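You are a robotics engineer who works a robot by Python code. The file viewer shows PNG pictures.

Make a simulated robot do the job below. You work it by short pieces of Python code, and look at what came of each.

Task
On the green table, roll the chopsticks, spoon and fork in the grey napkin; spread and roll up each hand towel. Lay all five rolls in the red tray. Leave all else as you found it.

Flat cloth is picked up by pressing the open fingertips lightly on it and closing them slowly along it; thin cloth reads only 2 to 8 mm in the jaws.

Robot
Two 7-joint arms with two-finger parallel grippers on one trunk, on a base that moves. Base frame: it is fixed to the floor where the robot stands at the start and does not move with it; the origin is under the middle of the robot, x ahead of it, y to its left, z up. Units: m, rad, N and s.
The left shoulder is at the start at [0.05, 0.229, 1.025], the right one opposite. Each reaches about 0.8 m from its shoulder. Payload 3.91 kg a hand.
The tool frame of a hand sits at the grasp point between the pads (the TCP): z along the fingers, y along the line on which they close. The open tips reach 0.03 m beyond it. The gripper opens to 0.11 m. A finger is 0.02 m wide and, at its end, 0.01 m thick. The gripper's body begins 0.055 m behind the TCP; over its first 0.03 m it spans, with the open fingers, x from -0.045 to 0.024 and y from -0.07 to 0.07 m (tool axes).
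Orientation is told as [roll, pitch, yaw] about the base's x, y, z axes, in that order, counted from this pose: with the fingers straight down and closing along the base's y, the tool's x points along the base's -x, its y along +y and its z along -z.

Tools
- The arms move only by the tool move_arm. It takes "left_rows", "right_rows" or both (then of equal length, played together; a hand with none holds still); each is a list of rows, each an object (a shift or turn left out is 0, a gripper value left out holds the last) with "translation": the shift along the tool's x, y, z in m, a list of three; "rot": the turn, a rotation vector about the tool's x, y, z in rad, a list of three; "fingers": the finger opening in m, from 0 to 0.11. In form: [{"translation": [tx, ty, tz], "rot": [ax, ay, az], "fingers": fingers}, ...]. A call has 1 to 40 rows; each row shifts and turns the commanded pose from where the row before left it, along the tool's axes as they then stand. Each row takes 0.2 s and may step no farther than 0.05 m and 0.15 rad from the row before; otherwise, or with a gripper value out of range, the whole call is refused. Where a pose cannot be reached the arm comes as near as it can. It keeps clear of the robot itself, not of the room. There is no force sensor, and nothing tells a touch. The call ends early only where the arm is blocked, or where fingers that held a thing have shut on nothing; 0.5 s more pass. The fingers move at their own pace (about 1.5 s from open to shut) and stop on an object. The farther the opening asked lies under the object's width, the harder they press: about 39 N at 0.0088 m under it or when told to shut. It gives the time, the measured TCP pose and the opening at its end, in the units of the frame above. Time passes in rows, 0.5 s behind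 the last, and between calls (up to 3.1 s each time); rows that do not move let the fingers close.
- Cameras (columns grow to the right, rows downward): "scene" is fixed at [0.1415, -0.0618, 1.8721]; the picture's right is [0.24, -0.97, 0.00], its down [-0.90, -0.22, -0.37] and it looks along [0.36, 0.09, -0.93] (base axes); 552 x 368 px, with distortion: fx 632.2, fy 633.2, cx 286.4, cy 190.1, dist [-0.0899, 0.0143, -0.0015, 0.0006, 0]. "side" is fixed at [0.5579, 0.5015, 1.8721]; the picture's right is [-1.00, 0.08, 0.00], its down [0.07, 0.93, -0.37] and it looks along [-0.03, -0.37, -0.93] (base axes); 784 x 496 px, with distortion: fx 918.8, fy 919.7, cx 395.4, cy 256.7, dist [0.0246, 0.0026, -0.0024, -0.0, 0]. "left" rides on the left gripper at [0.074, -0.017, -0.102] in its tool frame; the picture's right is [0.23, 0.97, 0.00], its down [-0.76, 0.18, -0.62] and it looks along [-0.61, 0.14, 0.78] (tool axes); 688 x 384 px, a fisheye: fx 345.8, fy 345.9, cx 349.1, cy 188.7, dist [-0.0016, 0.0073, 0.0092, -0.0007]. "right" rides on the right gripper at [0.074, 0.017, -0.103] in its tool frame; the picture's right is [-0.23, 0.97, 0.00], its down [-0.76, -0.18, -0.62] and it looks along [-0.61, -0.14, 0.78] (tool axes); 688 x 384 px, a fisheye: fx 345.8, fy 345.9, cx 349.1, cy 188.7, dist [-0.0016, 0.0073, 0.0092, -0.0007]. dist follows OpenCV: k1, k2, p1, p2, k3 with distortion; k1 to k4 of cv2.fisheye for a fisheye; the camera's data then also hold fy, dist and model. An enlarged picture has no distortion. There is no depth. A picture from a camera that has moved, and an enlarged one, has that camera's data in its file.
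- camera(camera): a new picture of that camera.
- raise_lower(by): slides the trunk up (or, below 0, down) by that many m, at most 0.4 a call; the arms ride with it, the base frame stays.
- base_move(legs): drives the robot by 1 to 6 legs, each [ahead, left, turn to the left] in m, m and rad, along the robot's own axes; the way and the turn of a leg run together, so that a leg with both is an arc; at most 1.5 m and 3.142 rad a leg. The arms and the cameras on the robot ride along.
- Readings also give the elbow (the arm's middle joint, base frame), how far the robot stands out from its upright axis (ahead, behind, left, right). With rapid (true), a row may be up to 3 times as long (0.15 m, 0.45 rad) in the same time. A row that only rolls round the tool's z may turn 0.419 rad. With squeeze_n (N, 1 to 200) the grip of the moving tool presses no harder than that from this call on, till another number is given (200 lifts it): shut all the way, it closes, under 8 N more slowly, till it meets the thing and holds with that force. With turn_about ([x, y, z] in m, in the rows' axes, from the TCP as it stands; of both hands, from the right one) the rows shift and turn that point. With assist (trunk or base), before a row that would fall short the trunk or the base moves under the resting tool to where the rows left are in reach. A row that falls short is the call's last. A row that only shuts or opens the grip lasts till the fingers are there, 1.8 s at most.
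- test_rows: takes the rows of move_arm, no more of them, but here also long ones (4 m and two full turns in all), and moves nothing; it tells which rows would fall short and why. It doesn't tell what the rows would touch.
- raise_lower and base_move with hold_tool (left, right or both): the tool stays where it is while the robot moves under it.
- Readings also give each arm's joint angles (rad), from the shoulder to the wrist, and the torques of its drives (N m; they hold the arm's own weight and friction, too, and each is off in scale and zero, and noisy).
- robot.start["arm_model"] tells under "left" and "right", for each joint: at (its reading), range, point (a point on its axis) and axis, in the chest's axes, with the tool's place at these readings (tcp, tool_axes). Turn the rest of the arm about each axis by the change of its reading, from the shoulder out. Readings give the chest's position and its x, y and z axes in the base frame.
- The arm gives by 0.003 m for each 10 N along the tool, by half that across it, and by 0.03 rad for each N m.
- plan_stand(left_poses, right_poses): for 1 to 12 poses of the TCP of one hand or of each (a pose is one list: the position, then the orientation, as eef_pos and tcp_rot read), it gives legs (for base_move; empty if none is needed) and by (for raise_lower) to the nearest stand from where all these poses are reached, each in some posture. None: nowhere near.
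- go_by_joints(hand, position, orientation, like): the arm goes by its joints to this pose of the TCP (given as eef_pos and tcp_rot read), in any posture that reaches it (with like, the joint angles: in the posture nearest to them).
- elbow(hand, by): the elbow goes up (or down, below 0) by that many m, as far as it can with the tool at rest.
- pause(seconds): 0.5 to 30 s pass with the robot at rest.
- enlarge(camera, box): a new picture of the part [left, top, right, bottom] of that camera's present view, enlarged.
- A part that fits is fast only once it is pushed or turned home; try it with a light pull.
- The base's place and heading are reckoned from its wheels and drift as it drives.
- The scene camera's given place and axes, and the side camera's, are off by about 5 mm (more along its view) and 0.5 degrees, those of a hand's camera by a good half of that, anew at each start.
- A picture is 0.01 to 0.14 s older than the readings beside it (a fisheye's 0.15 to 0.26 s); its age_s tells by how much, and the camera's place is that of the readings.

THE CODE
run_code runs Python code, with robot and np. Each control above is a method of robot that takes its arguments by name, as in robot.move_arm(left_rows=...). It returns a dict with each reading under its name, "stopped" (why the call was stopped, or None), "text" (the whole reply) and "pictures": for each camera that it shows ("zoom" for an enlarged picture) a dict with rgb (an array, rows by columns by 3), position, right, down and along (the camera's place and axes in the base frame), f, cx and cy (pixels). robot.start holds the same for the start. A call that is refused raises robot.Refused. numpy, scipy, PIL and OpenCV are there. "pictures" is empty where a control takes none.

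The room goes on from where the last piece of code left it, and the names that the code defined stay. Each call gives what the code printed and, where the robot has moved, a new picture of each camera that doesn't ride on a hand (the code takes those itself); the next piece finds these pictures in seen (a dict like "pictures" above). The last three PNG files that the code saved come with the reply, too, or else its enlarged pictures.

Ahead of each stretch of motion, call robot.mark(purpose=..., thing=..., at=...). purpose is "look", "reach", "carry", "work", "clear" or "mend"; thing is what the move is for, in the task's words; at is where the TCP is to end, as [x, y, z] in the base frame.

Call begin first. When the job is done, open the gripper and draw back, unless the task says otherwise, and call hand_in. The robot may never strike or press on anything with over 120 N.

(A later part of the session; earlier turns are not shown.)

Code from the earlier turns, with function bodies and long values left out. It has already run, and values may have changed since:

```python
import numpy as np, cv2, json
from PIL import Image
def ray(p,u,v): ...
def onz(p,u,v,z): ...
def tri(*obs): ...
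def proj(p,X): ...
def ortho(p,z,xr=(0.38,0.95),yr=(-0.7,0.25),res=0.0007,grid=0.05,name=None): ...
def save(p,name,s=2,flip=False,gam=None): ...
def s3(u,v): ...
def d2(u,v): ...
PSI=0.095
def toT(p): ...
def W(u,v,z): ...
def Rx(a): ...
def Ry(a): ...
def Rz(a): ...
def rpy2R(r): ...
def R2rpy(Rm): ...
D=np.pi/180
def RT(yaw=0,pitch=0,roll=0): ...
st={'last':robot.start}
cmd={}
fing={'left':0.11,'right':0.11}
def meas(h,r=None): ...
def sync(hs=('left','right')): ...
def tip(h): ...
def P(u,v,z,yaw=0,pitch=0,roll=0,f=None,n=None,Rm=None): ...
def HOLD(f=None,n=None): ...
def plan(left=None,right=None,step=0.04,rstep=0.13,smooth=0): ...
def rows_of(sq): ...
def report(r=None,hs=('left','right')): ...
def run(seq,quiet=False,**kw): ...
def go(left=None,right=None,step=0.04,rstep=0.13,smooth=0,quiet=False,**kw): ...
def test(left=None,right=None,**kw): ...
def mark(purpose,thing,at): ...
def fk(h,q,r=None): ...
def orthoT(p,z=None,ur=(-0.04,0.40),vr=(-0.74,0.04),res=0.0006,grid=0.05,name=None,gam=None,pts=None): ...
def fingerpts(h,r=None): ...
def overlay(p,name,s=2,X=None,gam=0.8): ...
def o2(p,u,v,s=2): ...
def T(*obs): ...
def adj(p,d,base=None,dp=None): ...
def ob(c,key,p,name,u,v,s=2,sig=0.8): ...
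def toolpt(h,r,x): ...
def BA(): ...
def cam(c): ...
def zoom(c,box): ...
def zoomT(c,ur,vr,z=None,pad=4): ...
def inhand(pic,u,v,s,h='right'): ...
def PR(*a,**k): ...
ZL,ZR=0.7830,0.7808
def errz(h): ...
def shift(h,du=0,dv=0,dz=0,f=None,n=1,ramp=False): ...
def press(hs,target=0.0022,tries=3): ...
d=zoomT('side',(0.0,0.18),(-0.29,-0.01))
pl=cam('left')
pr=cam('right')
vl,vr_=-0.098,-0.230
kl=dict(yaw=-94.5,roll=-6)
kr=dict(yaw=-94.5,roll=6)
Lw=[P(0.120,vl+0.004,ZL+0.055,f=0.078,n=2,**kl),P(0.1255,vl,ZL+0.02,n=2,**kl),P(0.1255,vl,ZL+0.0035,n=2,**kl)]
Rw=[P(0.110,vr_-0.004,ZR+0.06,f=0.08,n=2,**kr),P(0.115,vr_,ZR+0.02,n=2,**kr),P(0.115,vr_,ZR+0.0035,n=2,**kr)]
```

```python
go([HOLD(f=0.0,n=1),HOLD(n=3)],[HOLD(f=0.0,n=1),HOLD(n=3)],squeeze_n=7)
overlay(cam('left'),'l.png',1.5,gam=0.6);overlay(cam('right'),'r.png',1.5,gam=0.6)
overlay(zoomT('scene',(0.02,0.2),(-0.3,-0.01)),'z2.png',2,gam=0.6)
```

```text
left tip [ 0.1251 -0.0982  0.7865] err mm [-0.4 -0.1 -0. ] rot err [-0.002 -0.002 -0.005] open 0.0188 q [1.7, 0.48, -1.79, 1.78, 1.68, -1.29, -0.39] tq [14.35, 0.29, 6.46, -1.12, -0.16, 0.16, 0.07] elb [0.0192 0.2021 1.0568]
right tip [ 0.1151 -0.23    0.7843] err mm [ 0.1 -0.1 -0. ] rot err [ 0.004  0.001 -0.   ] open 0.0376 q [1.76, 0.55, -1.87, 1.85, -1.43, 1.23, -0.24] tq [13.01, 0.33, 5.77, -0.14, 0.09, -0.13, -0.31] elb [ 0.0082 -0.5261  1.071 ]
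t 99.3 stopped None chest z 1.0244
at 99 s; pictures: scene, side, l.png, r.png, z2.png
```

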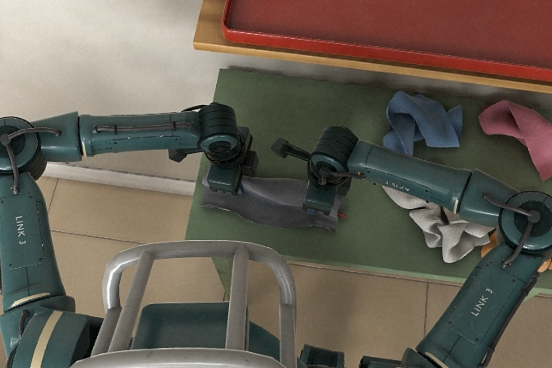

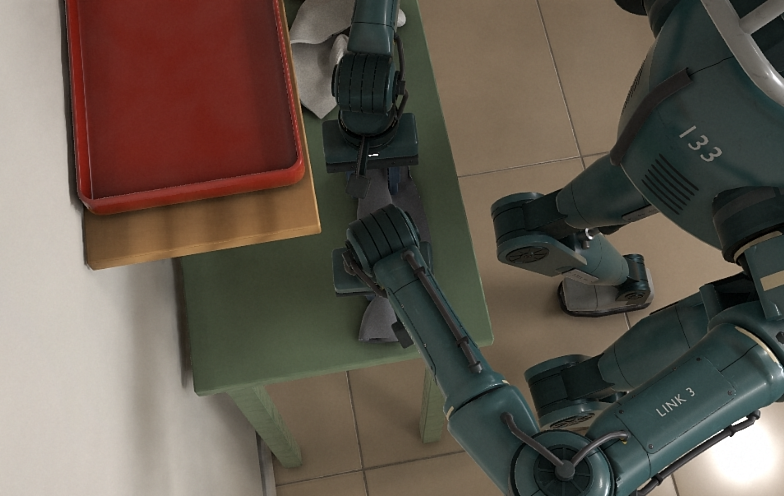

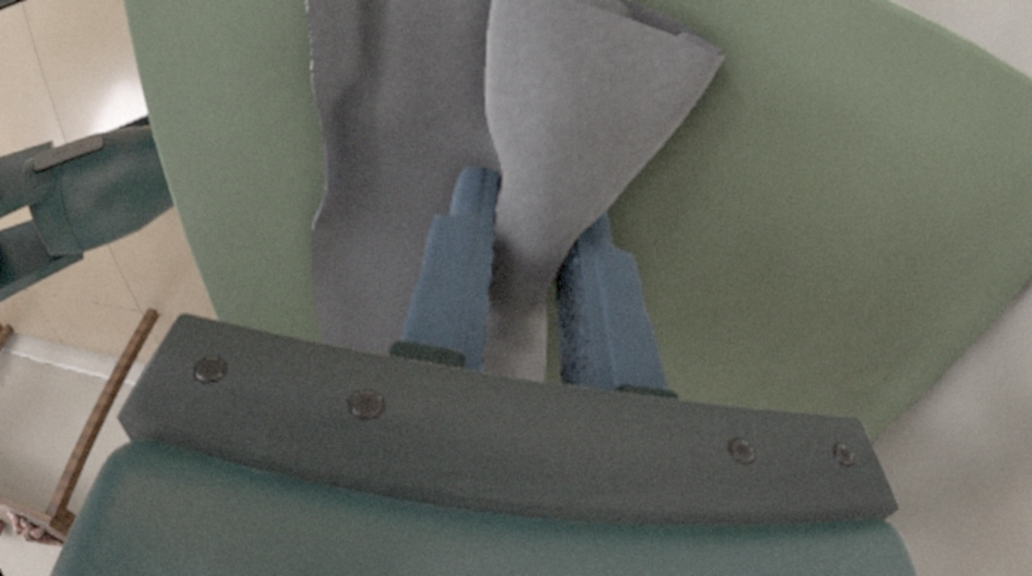

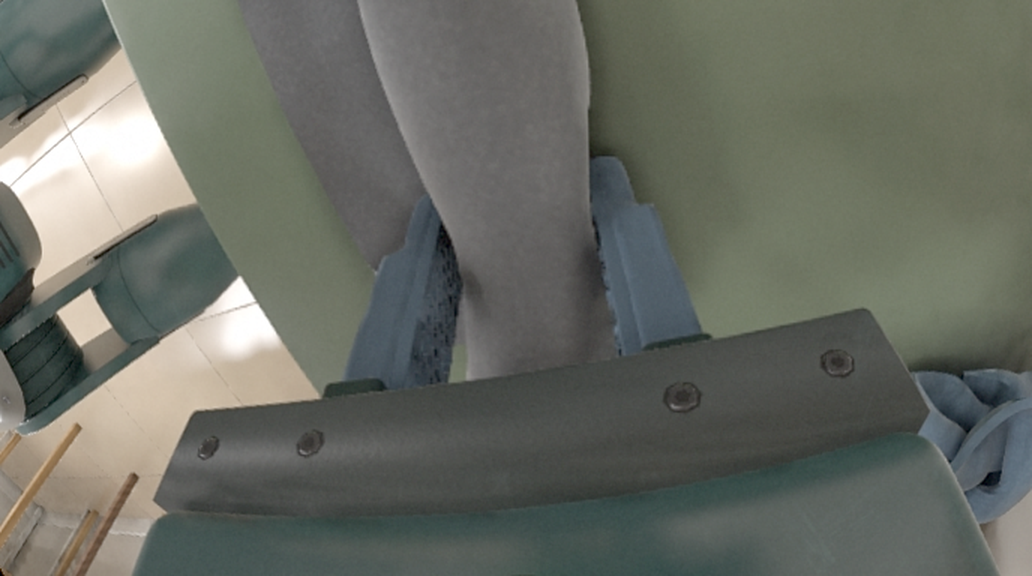

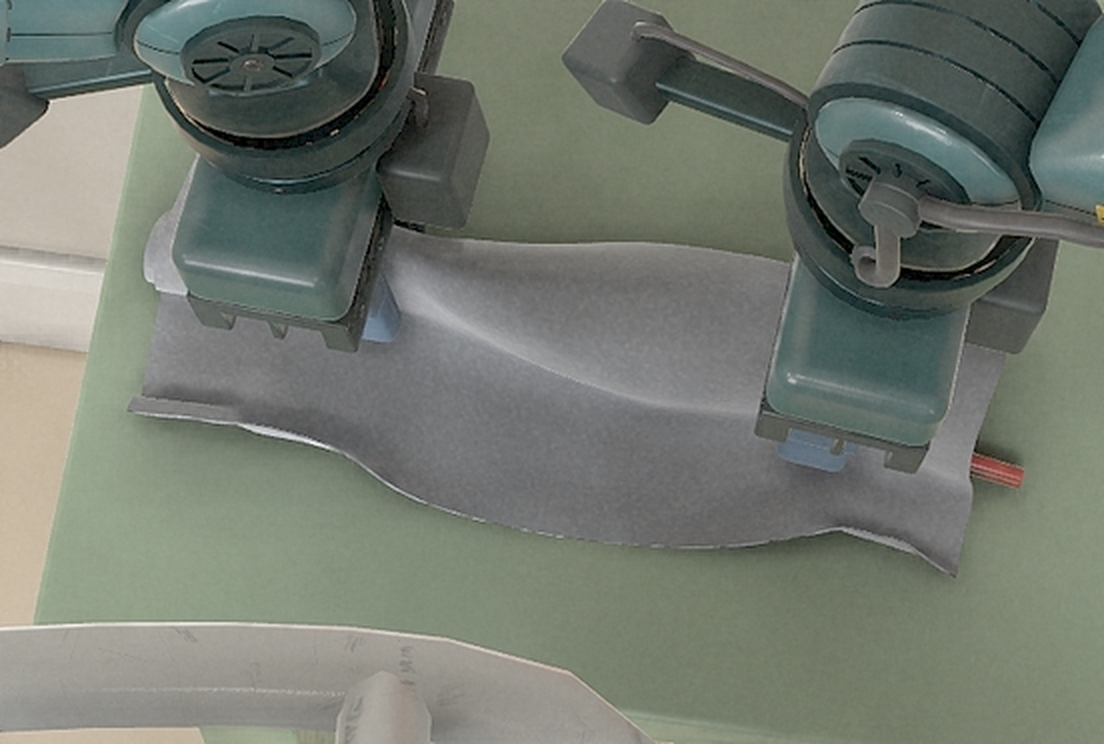

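```python
def tipc(h): return cmd[h][0]+0.03*cmd[h][1][:,2]
def rigid(targets,hs=('left','right'),c=None):
    """targets: list of dict(u,v,z,pitch,yaw,n,f): where the mid point of the tips goes, turns counted from now"""
    c=np.mean([tipc(h) for h in hs],0) if c is None else c
    out={h:[] for h in hs}
    for t in targets:
        Q=Rz(PSI)@Ry(t.get('pitch',0)*D)@Rz(t.get('yaw',0)*D)@Rz(-PSI); c0=toT(c)
        c2=W(t.get('u',c0[0]),t.get('v',c0[1]),t.get('z',c0[2]))
        for h in hs: out[h].append(dict(p=c2+Q@(cmd[h][0]-c),R=Q@cmd[h][1],f=t.get('f'),n=t.get('n')))
    return out
ZM=(ZL+ZR)/2
w=rigid([dict(u=0.128,z=ZM+0.03,pitch=-4,yaw=2,n=2),dict(u=0.155,z=ZM+0.072,pitch=-12,yaw=4.5,n=3)])
mark('work','grey napkin',w['left'][-1])
go(**w)
overlay(cam('left'),'l.png',1.5,gam=0.6);overlay(cam('right'),'r.png',1.5,gam=0.6)
overlay(zoomT('scene',(0.05,0.25),(-0.31,-0.01),z=0.84),'z2.png',2,gam=0.6)
```

```text
STOPPED t: 100.6
left_eef_pos: [0.5684, 0.1233, 0.8765]
left_tcp_rot: [0.199, -0.105, -1.503]
left_opening: 0.0
left_joint angles: [1.829, 0.503, -1.759, 1.845, 1.606, -1.297, -0.246]
left_joint torques: [14.08, 0.34, 6.5, -1.07, -0.29, 0.18, 0.02]
left_elbow: [0.4059, 0.4131, 1.094]
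right_eef_pos: [0.5822, -0.0144, 0.875]
right_tcp_rot: [0.178, 0.106, -1.462]
right_opening: 0.0224
right_joint angles: [1.885, 0.559, -1.834, 1.862, -1.482, 1.251, -0.291]
right_joint torques: [13.33, 0.94, 6.23, -1.38, -0.17, -0.19, -0.2]
right_elbow: [0.465, -0.3229, 1.1052]
left joints allow a turn about the tool's z of: [2.618, -3.316]
right joints allow a turn about the tool's z of: [3.316, -2.618]
trunk travel left (down, up): [-0.245, 0.258]
robot x, y, heading: [0.1213, 0.0211, 0.097]
stands out: [0.5, 0.3, 0.42, 0.44]
chest position: [0.1193, 0.0222, 1.0255]
chest axes: [[0.9955, 0.095, 0.0001], [-0.095, 0
left tip [ 0.1499 -0.098   0.8473] err mm [-4.3 -0.1 -7.6] rot err [-0.004  0.019 -0.007] open 0.0 q [1.83, 0.5, -1.76, 1.84, 1.61, -1.3, -0.25] tq [14.08, 0.34, 6.5, -1.07, -0.29, 0.18, 0.02] elb [0.0098 0.2091 1.094 ]
right tip [ 0.15   -0.23    0.8456] err mm [-4.5  0.2 -7. ] rot err [ 0.001  0.024 -0.005] open 0.0224 q [1.88, 0.56, -1.83, 1.86, -1.48, 1.25, -0.29] tq [13.33, 0.94, 6.23, -1.38, -0.17, -0.19, -0.2] elb [-0.0012 -0.5292  1.1052]
t 100.6 stopped stopped in row 5 (right hand): the held thing left the tool; the commanded pose is now the measured one chest z 1.0255
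at 102 s; pictures: scene, side, l.png, r.png, z2.png
```

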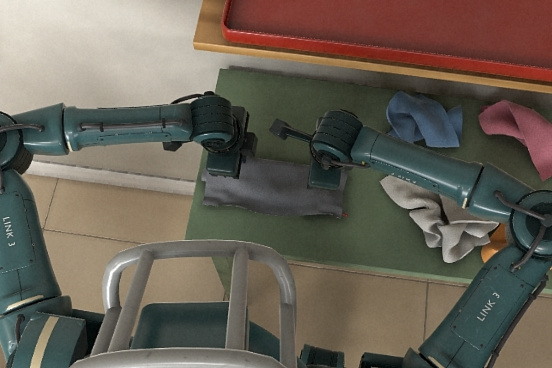

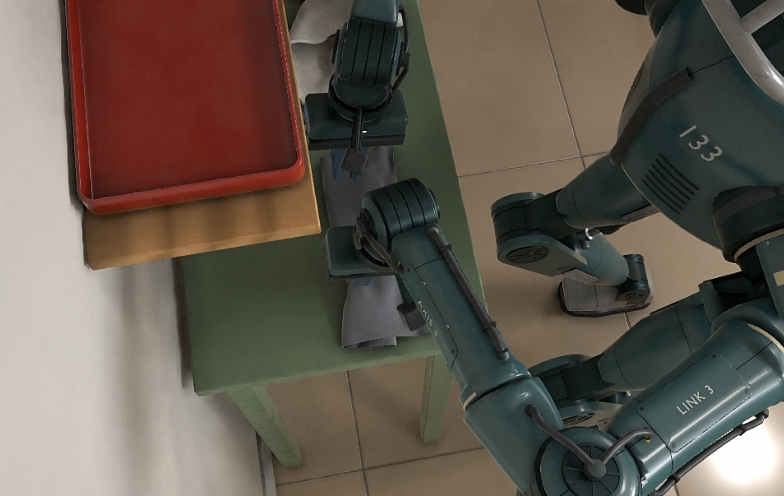

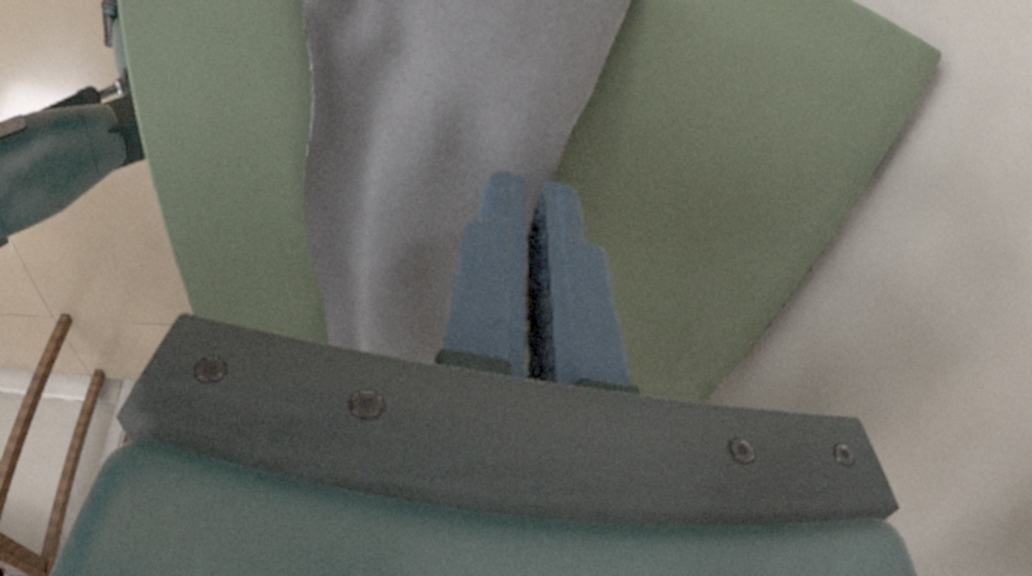

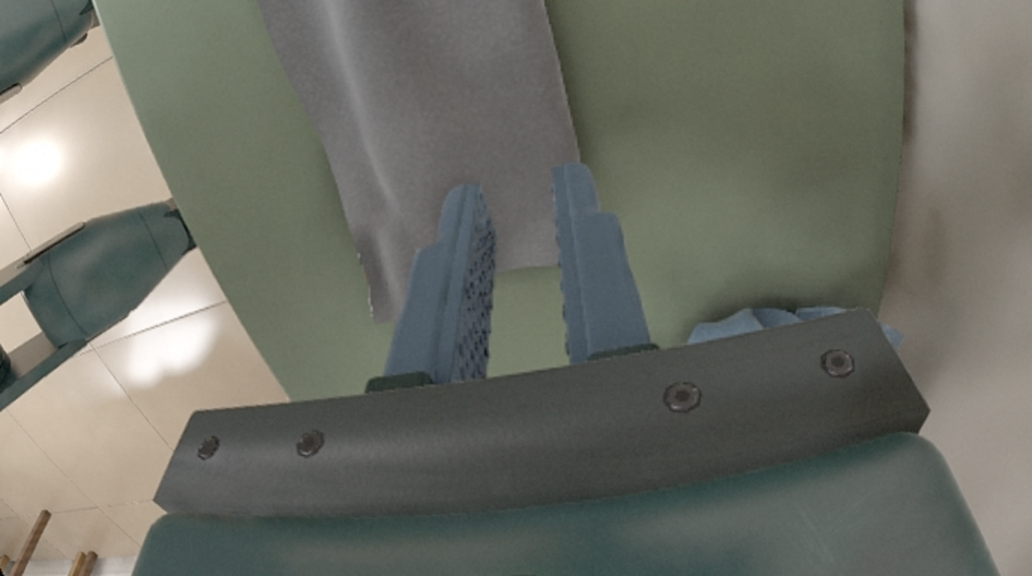

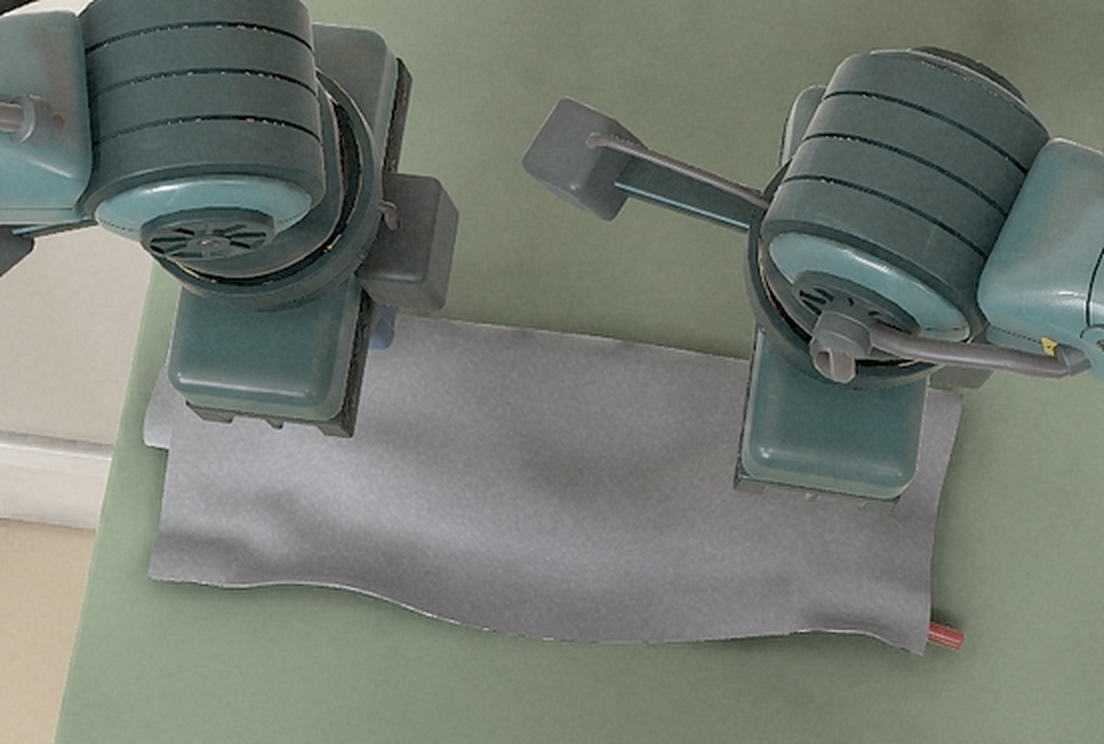

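```python
s=zoomT('scene',(0.03,0.23),(-0.31,-0.01));d=zoomT('side',(0.03,0.22),(-0.3,-0.0));overlay(d,'z1.png',1.5,gam=0.6)
pl=cam('left');pr=cam('right')
Image.fromarray(np.vstack([orthoT(q,0.79,ur=(0.03,0.23),vr=(-0.32,0),res=0.0004,grid=0.02,gam=0.7) for q in (s,d)])).save('o1.png')
overlay(zoomT('side',(0.07,0.19),(-0.06,-0.01)),'z2.png',1.3,gam=0.6)
```

```text
at 102 s; pictures: z1.png, o1.png, z2.png
```

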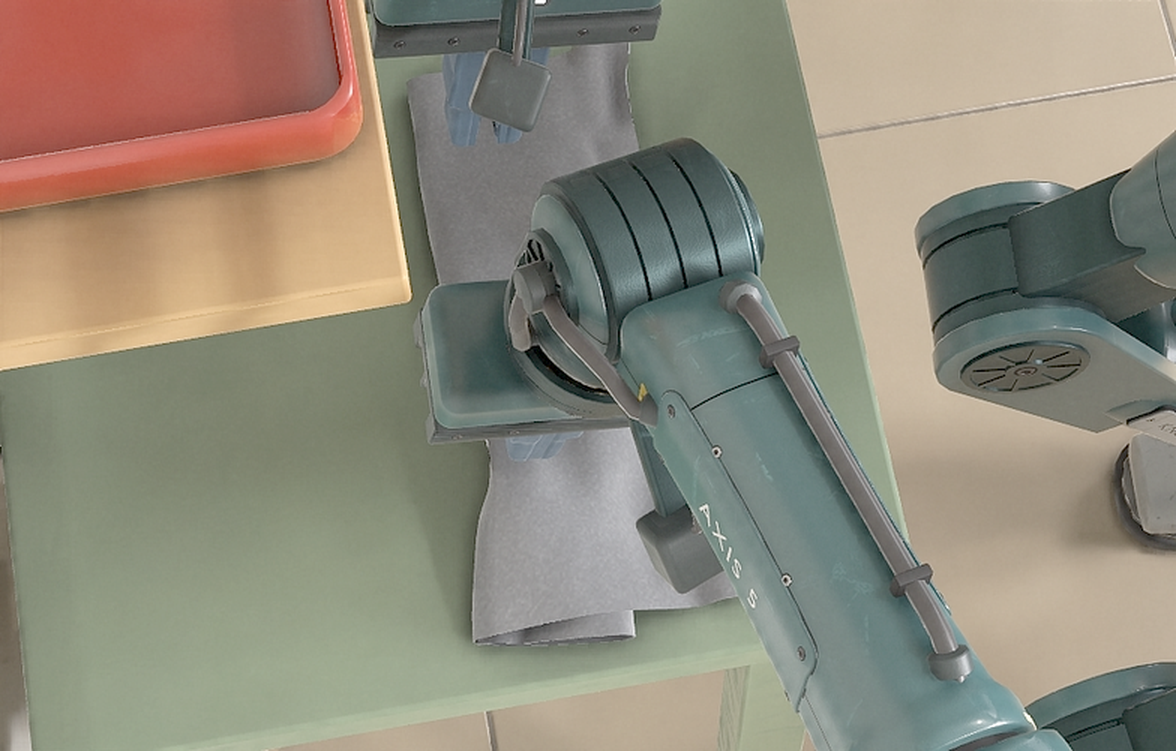

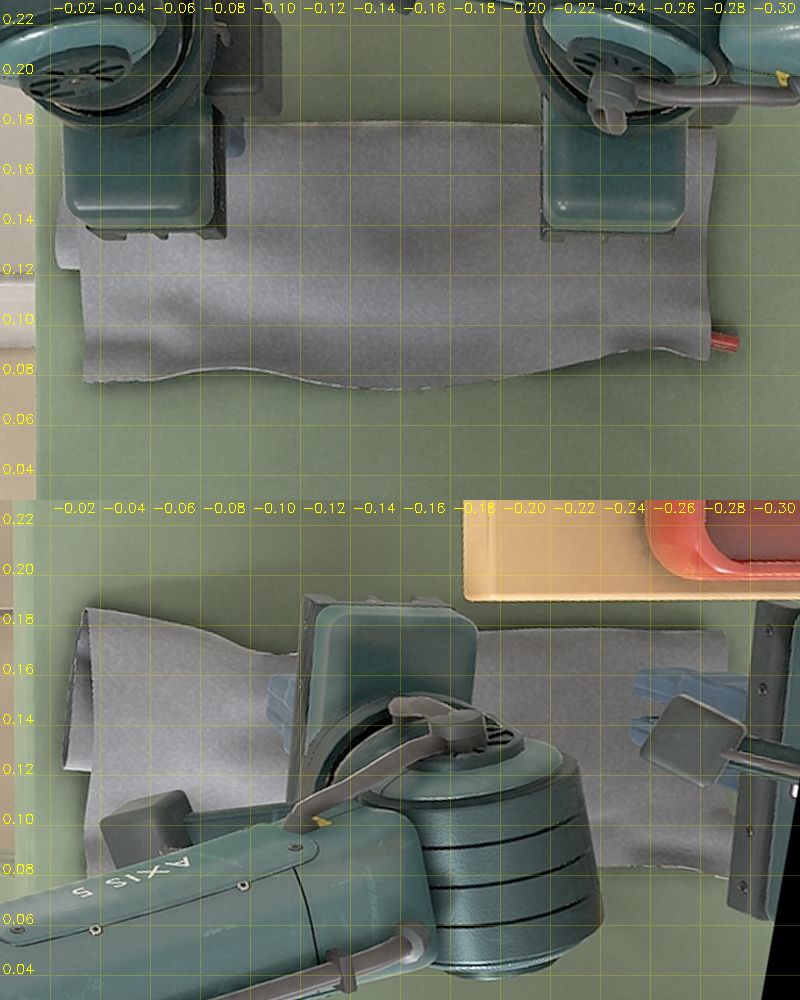

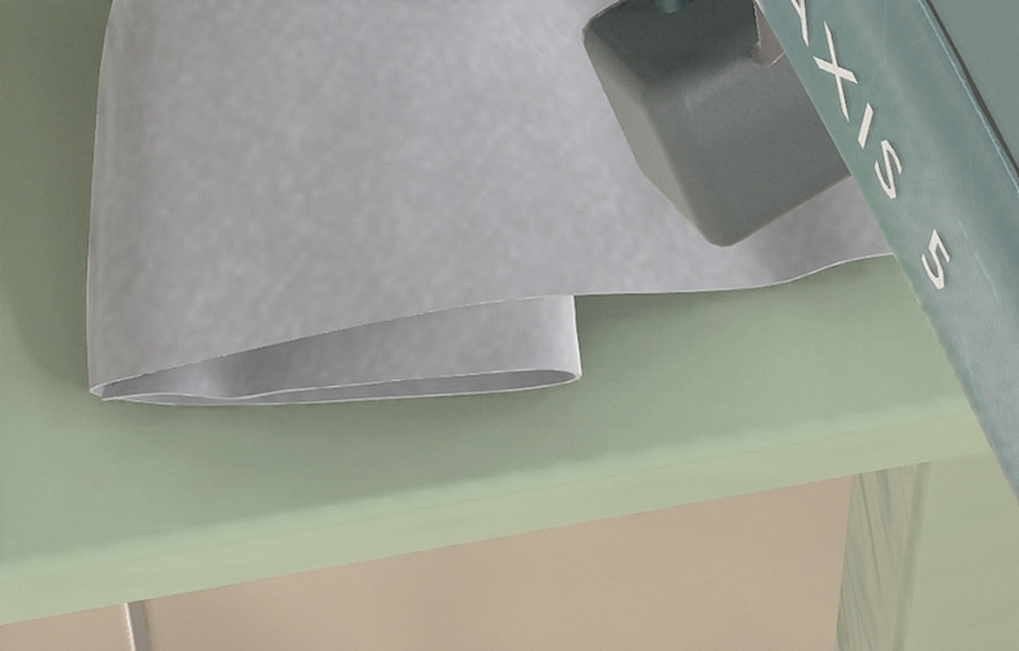

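```python
vl,vr_=-0.062,-0.205
kl=dict(yaw=-90,pitch=2,roll=-3);kr=dict(yaw=-90,pitch=2,roll=3)
fing['left']=0.0;fing['right']=0.004
Lw=[P(0.10,vl,ZL+0.04,f=0.004,n=2,**kl),P(0.088,vl,ZL+0.008,n=2,**kl),P(0.088,vl,ZL+0.0002,n=2,**kl)]
Rw=[P(0.095,vr_,ZR+0.04,f=0.004,n=2,**kr),P(0.0845,vr_,ZR+0.008,n=2,**kr),P(0.0845,vr_,ZR-0.0002,n=2,**kr)]
test(Lw,Rw)
mark('mend','grey napkin',Rw[-1])
go(Lw,Rw,squeeze_n=25)
overlay(cam('left'),'l.png',1.5,gam=0.6);overlay(cam('right'),'r.png',1.5,gam=0.6)
overlay(zoomT('scene',(0.03,0.23),(-0.31,-0.01)),'z2.png',2,gam=0.6)
```

```text
6 rows: every row is in reach
left tip [ 0.0879 -0.0622  0.7844] err mm [-0.2 -0.3  1.2] rot err [ 0.003 -0.003 -0.002] open 0.004 q [1.74, 0.58, -1.84, 1.93, 1.69, -1.32, -0.26] tq [11.51, -0.28, 5.11, -0.42, -0.12, 0.03, 0.01] elb [0.0048 0.2296 1.0651]
right tip [ 0.0841 -0.2047  0.7817] err mm [-0.4  0.2  1.1] rot err [ 0.004  0.    -0.   ] open 0.004 q [1.78, 0.44, -1.89, 1.88, -1.41, 1.25, -0.19] tq [11.0, 1.27, 4.85, -0.11, -0.2, 0.1, -0.21] elb [ 0.0209 -0.4983  1.0798]
t 103.3 stopped None chest z 1.0257
at 103 s; pictures: scene, side, l.png, r.png, z2.png
```

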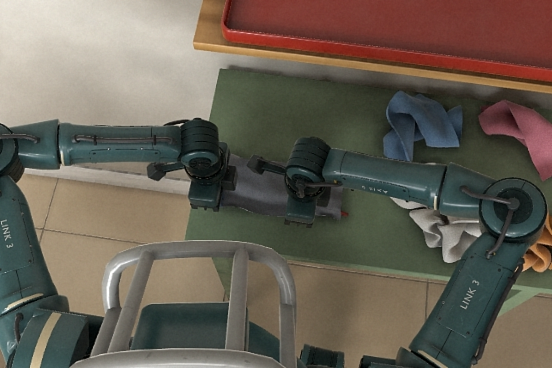

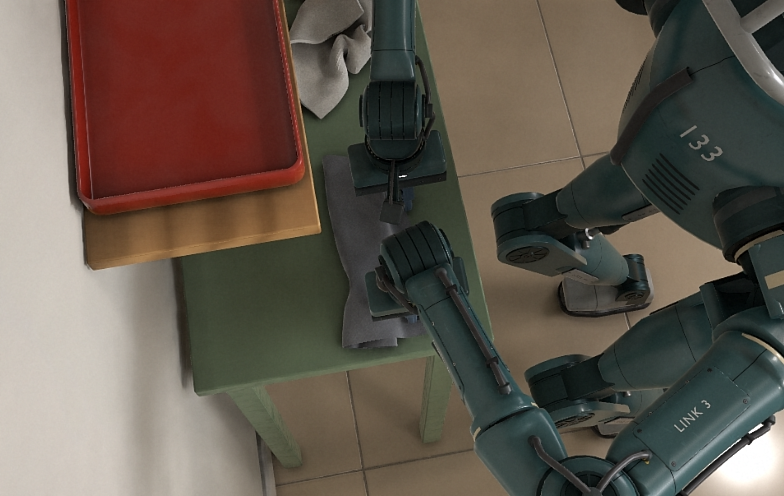

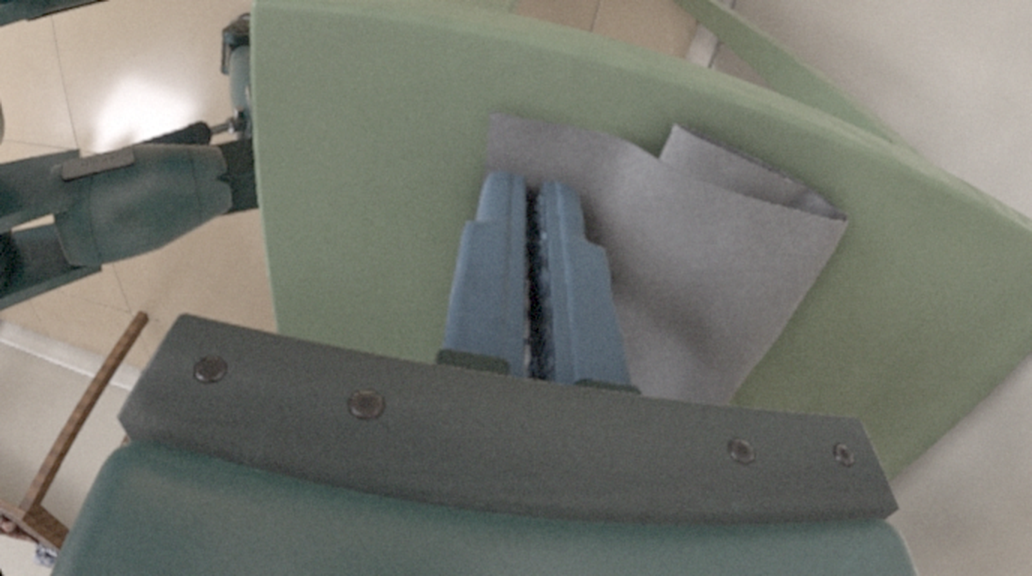

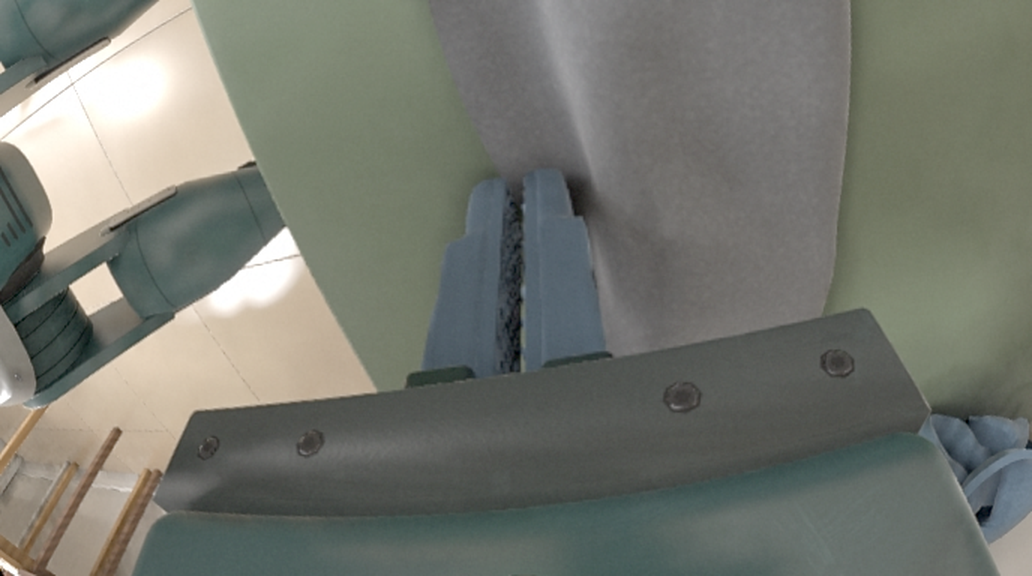

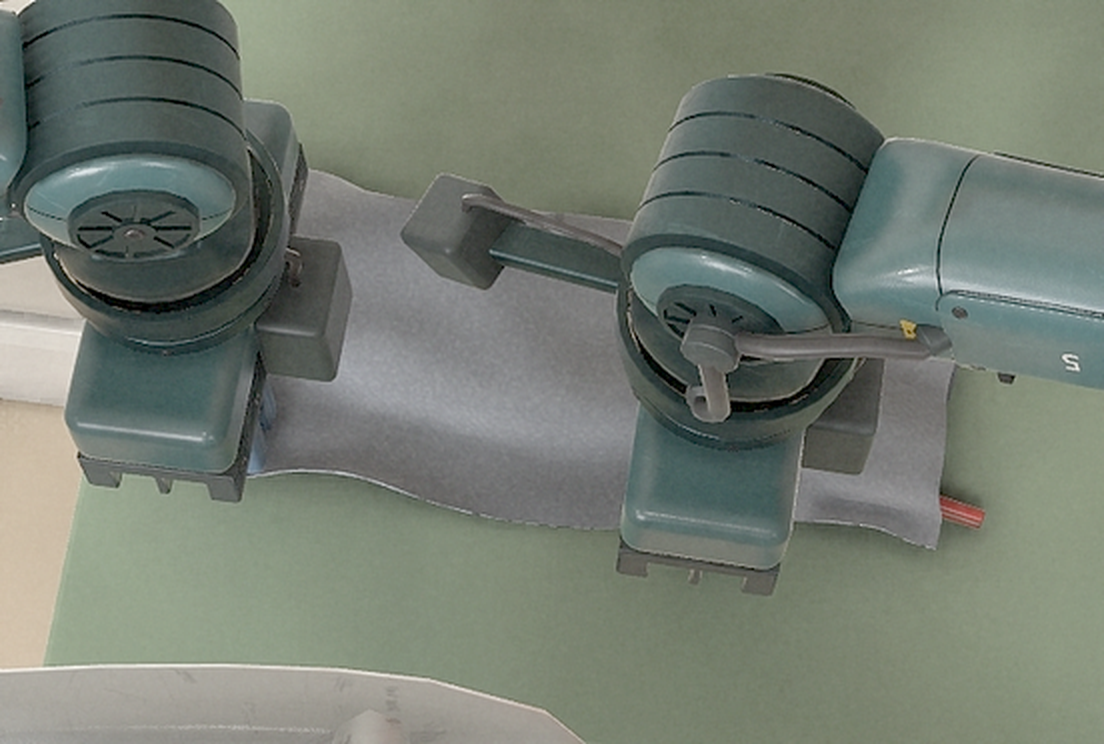

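```python
go([shift('left',du=-0.018,n=5)],[shift('right',du=-0.05,dv=-0.002,n=5)])
pl=cam('left');pr=cam('right')
overlay(pl,'l.png',1.5,gam=0.6);overlay(pr,'r.png',1.5,gam=0.6)
s=zoomT('scene',(0.0,0.22),(-0.31,-0.01));d=zoomT('side',(0.0,0.22),(-0.3,-0.0))
Image.fromarray(np.vstack([orthoT(q,0.79,ur=(0.0,0.21),vr=(-0.32,0),res=0.0004,grid=0.02,gam=0.7) for q in (s,d)])).save('o1.png')
```

```text
left tip [ 0.0697 -0.0625  0.7842] err mm [-0.4 -0.5  1. ] rot err [ 0.002 -0.005 -0.002] open 0.0042 q [1.74, 0.59, -1.83, 2.0, 1.67, -1.32, -0.2] tq [11.86, 0.27, 5.2, -0.16, 0.09, -0.12, 0.02] elb [0.0023 0.2338 1.0658]
right tip [ 0.0349 -0.2069  0.7814] err mm [0.3 0.  0.8] rot err [ 0.002 -0.002 -0.002] open 0.0042 q [1.8, 0.48, -1.89, 2.07, -1.46, 1.23, -0.03] tq [10.98, 0.76, 4.67, 1.15, 0.18, 0.06, -0.2] elb [ 0.0159 -0.5069  1.084 ]
t 104.8 stopped None chest z 1.0257
at 105 s; pictures: scene, side, l.png, r.png, o1.png
```

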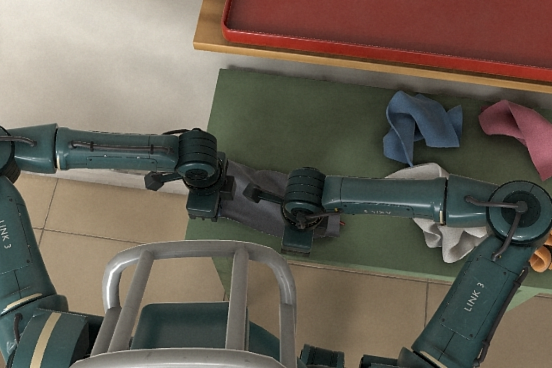

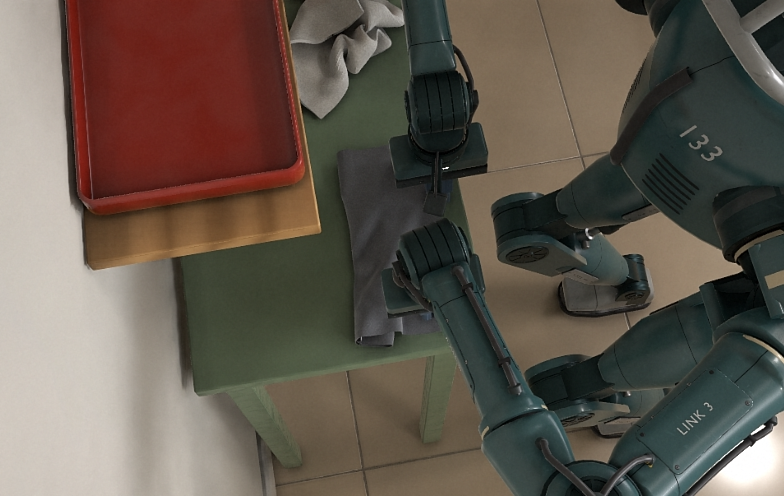

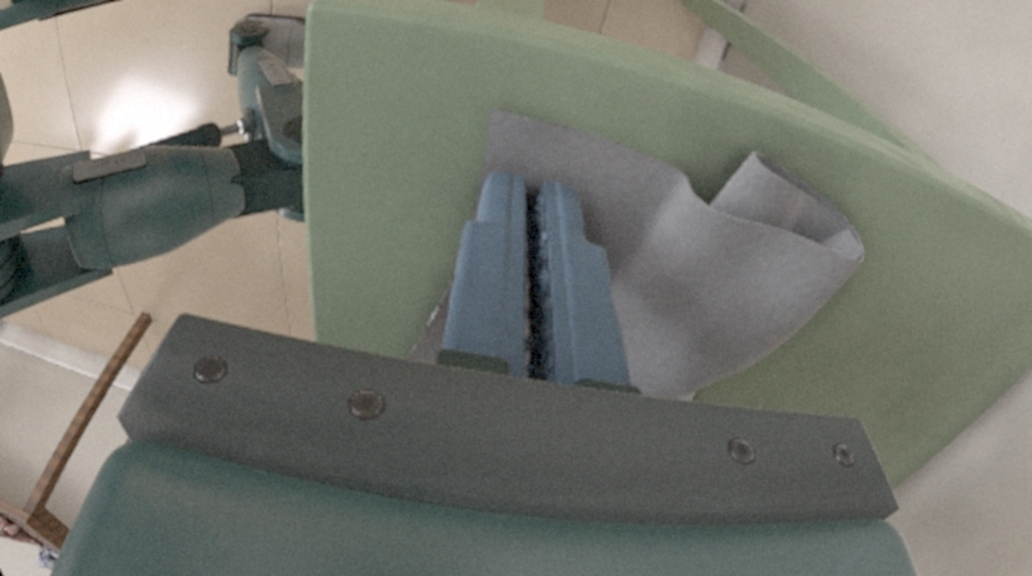

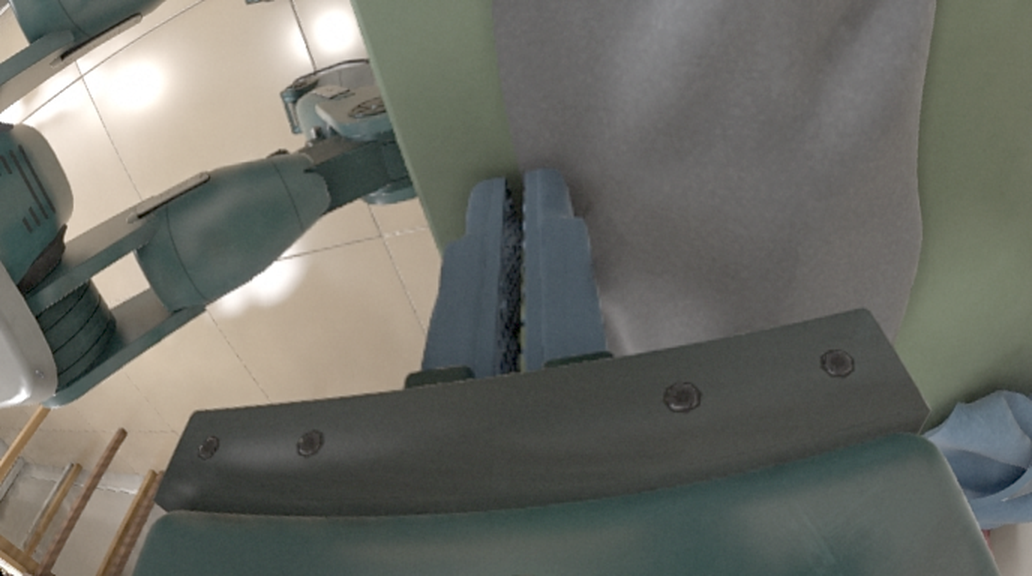

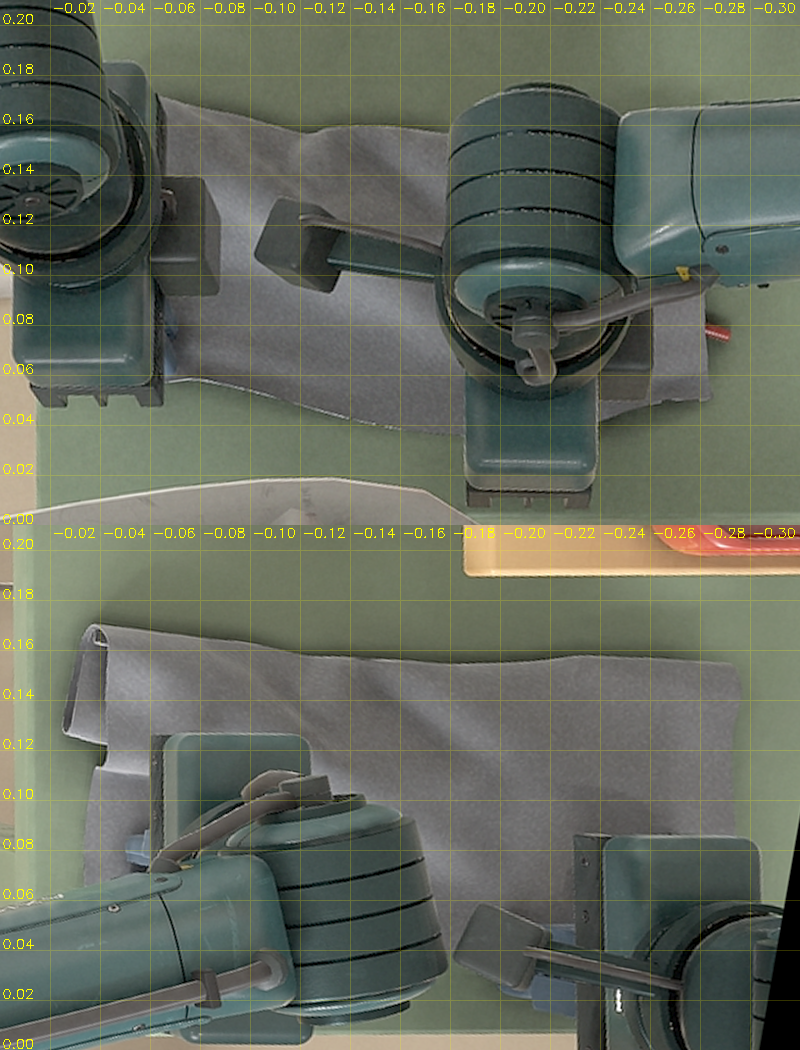

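```python
vl,vr_=-0.062,-0.243
Lw=[P(0.070,vl,ZL+0.012,yaw=-90,pitch=1,roll=-2,f=0.027,n=1),P(0.0745,vl,ZL+0.010,yaw=-90,pitch=0.1,n=2),P(0.0745,vl,ZL-0.0015,yaw=-90,pitch=0.1,n=2)]
Rw=[P(0.036,-0.21,ZR+0.016,yaw=-90,pitch=1,roll=2,f=0.026,n=1),P(0.058,vr_,ZR+0.018,yaw=-90,pitch=0.3,n=2),P(0.060,vr_,ZR-0.002,yaw=-90,pitch=0.3,n=2)]
mark('mend','grey napkin',Rw[-1])
go(Lw,Rw)
overlay(cam('left'),'l.png',1.5,gam=0.6);overlay(cam('right'),'r.png',1.5,gam=0.6)
```

```text
left tip [ 0.0744 -0.0619  0.7835] err mm [-0.1  0.1  2. ] rot err [ 0.002  0.    -0.   ] open 0.0272 q [1.75, 0.55, -1.84, 1.99, 1.64, -1.35, -0.16] tq [11.17, -0.46, 4.93, -0.56, 0.05, 0.06, -0.02] elb [0.0081 0.2232 1.0692]
right tip [ 0.0601 -0.2425  0.7812] err mm [0.  0.5 2.4] rot err [ 0.    -0.003 -0.002] open 0.026 q [1.81, 0.55, -1.92, 2.04, -1.48, 1.28, -0.12] tq [10.59, 0.23, 4.06, 0.35, -0.08, -0.13, -0.24] elb [ 0.0061 -0.5259  1.0839]
t 106.5 stopped None chest z 1.0259
at 106 s; pictures: scene, side, l.png, r.png
```

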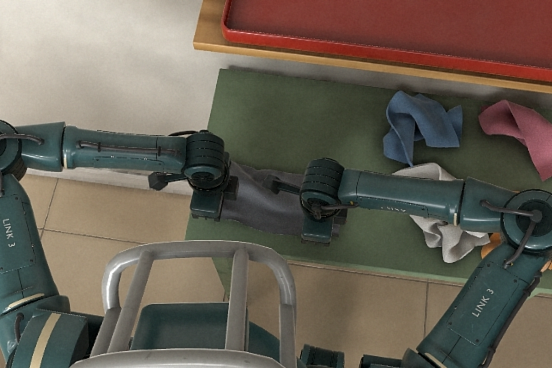

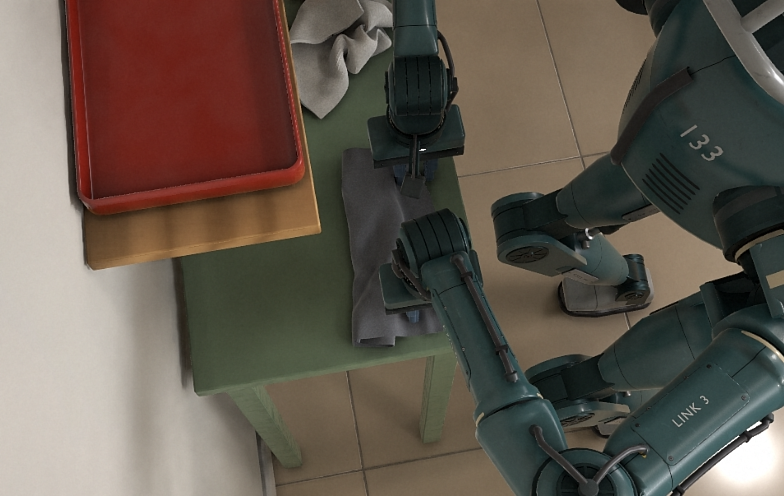

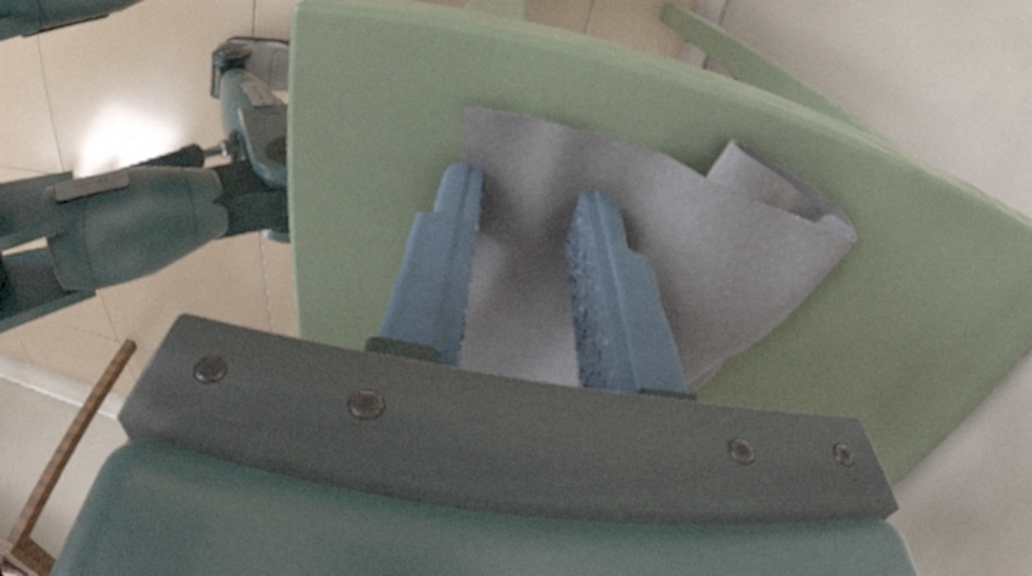

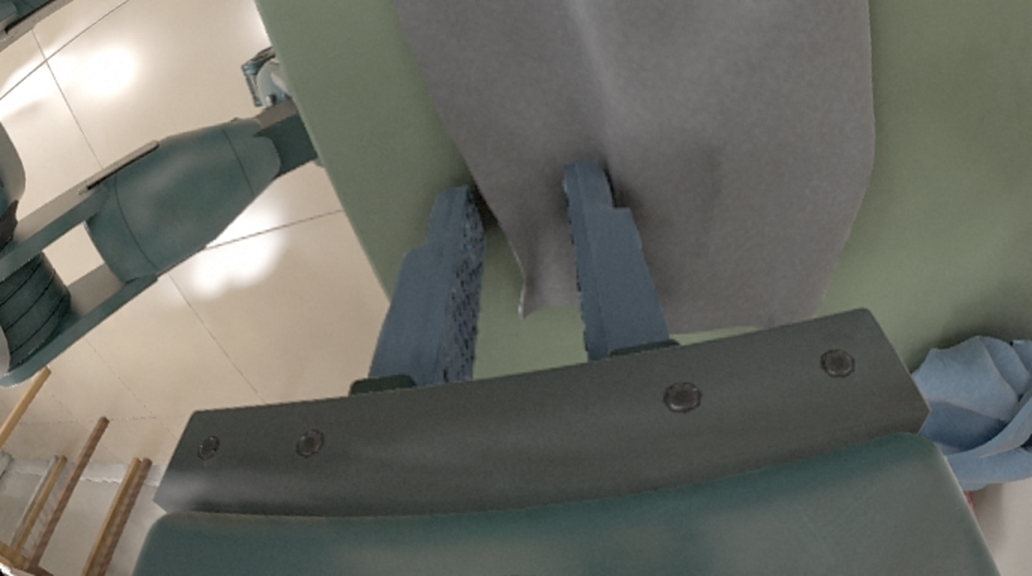

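```python
go([HOLD(f=0,n=1),HOLD(n=2)],[HOLD(f=0,n=1),HOLD(n=2)],squeeze_n=20)
if min(st['last']['left_opening'],st['last']['right_opening'])>0.001:
    Lw=[P(0.09,vl,ZL+0.04,yaw=-90,pitch=-4,n=2),P(0.135,vl,ZL+0.075,yaw=-90,pitch=-12,n=2),P(0.165,vl,ZL+0.08,yaw=-90,pitch=-15,n=2)]
    Rw=[P(0.075,vr_,ZR+0.04,yaw=-90,pitch=-4,n=2),P(0.12,vr_,ZR+0.078,yaw=-90,pitch=-12,n=2),P(0.15,vr_,ZR+0.085,yaw=-90,pitch=-15,n=2)]
    go(Lw,Rw)
overlay(cam('left'),'l.png',1.5,gam=0.6);overlay(cam('right'),'r.png',1.5,gam=0.6)
overlay(zoomT('scene',(0.03,0.23),(-0.31,-0.01)),'z2.png',2,gam=0.6)
```

```text
left tip [ 0.074  -0.0624  0.7838] err mm [-0.7 -0.3  2.3] rot err [-0.004 -0.007 -0.004] open 0.0021 q [1.75, 0.56, -1.84, 2.0, 1.63, -1.34, -0.16] tq [11.02, 0.17, 4.51, -0.51, -0.06, -0.24, -0.02] elb [0.0074 0.2243 1.0689]
right tip [ 0.0605 -0.2426  0.7813] err mm [0.4 0.5 2.5] rot err [-0.002 -0.003  0.004] open 0.0059 q [1.81, 0.55, -1.92, 2.04, -1.48, 1.29, -0.13] tq [9.86, 0.14, 3.85, 0.32, 0.24, 0.0, -0.25] elb [ 0.0061 -0.5259  1.0839]
t 108.4 stopped None chest z 1.0257
left tip [ 0.1651 -0.0627  0.8632] err mm [ 0.  -0.6  0.2] rot err [-0.003 -0.003  0.001] open 0.0021 q [1.88, 0.54, -1.78, 1.85, 1.56, -1.38, -0.25] tq [13.7, -0.32, 6.11, -1.37, -0.41, -0.02, 0.02] elb [0.0027 0.2177 1.1062]
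right tip [ 0.1502 -0.243   0.866 ] err mm [ 0.1 -0.1  0.2] rot err [ 0.002 -0.     0.001] open 0.0059 q [1.96, 0.54, -1.85, 1.91, -1.54, 1.33, -0.22] tq [12.38, 0.8, 5.77, -0.94, -0.49, -0.09, -0.19] elb [-0.0046 -0.5238  1.1249]
t 110.1 stopped None chest z 1.0259
at 111 s; pictures: scene, side, l.png, r.png, z2.png
```

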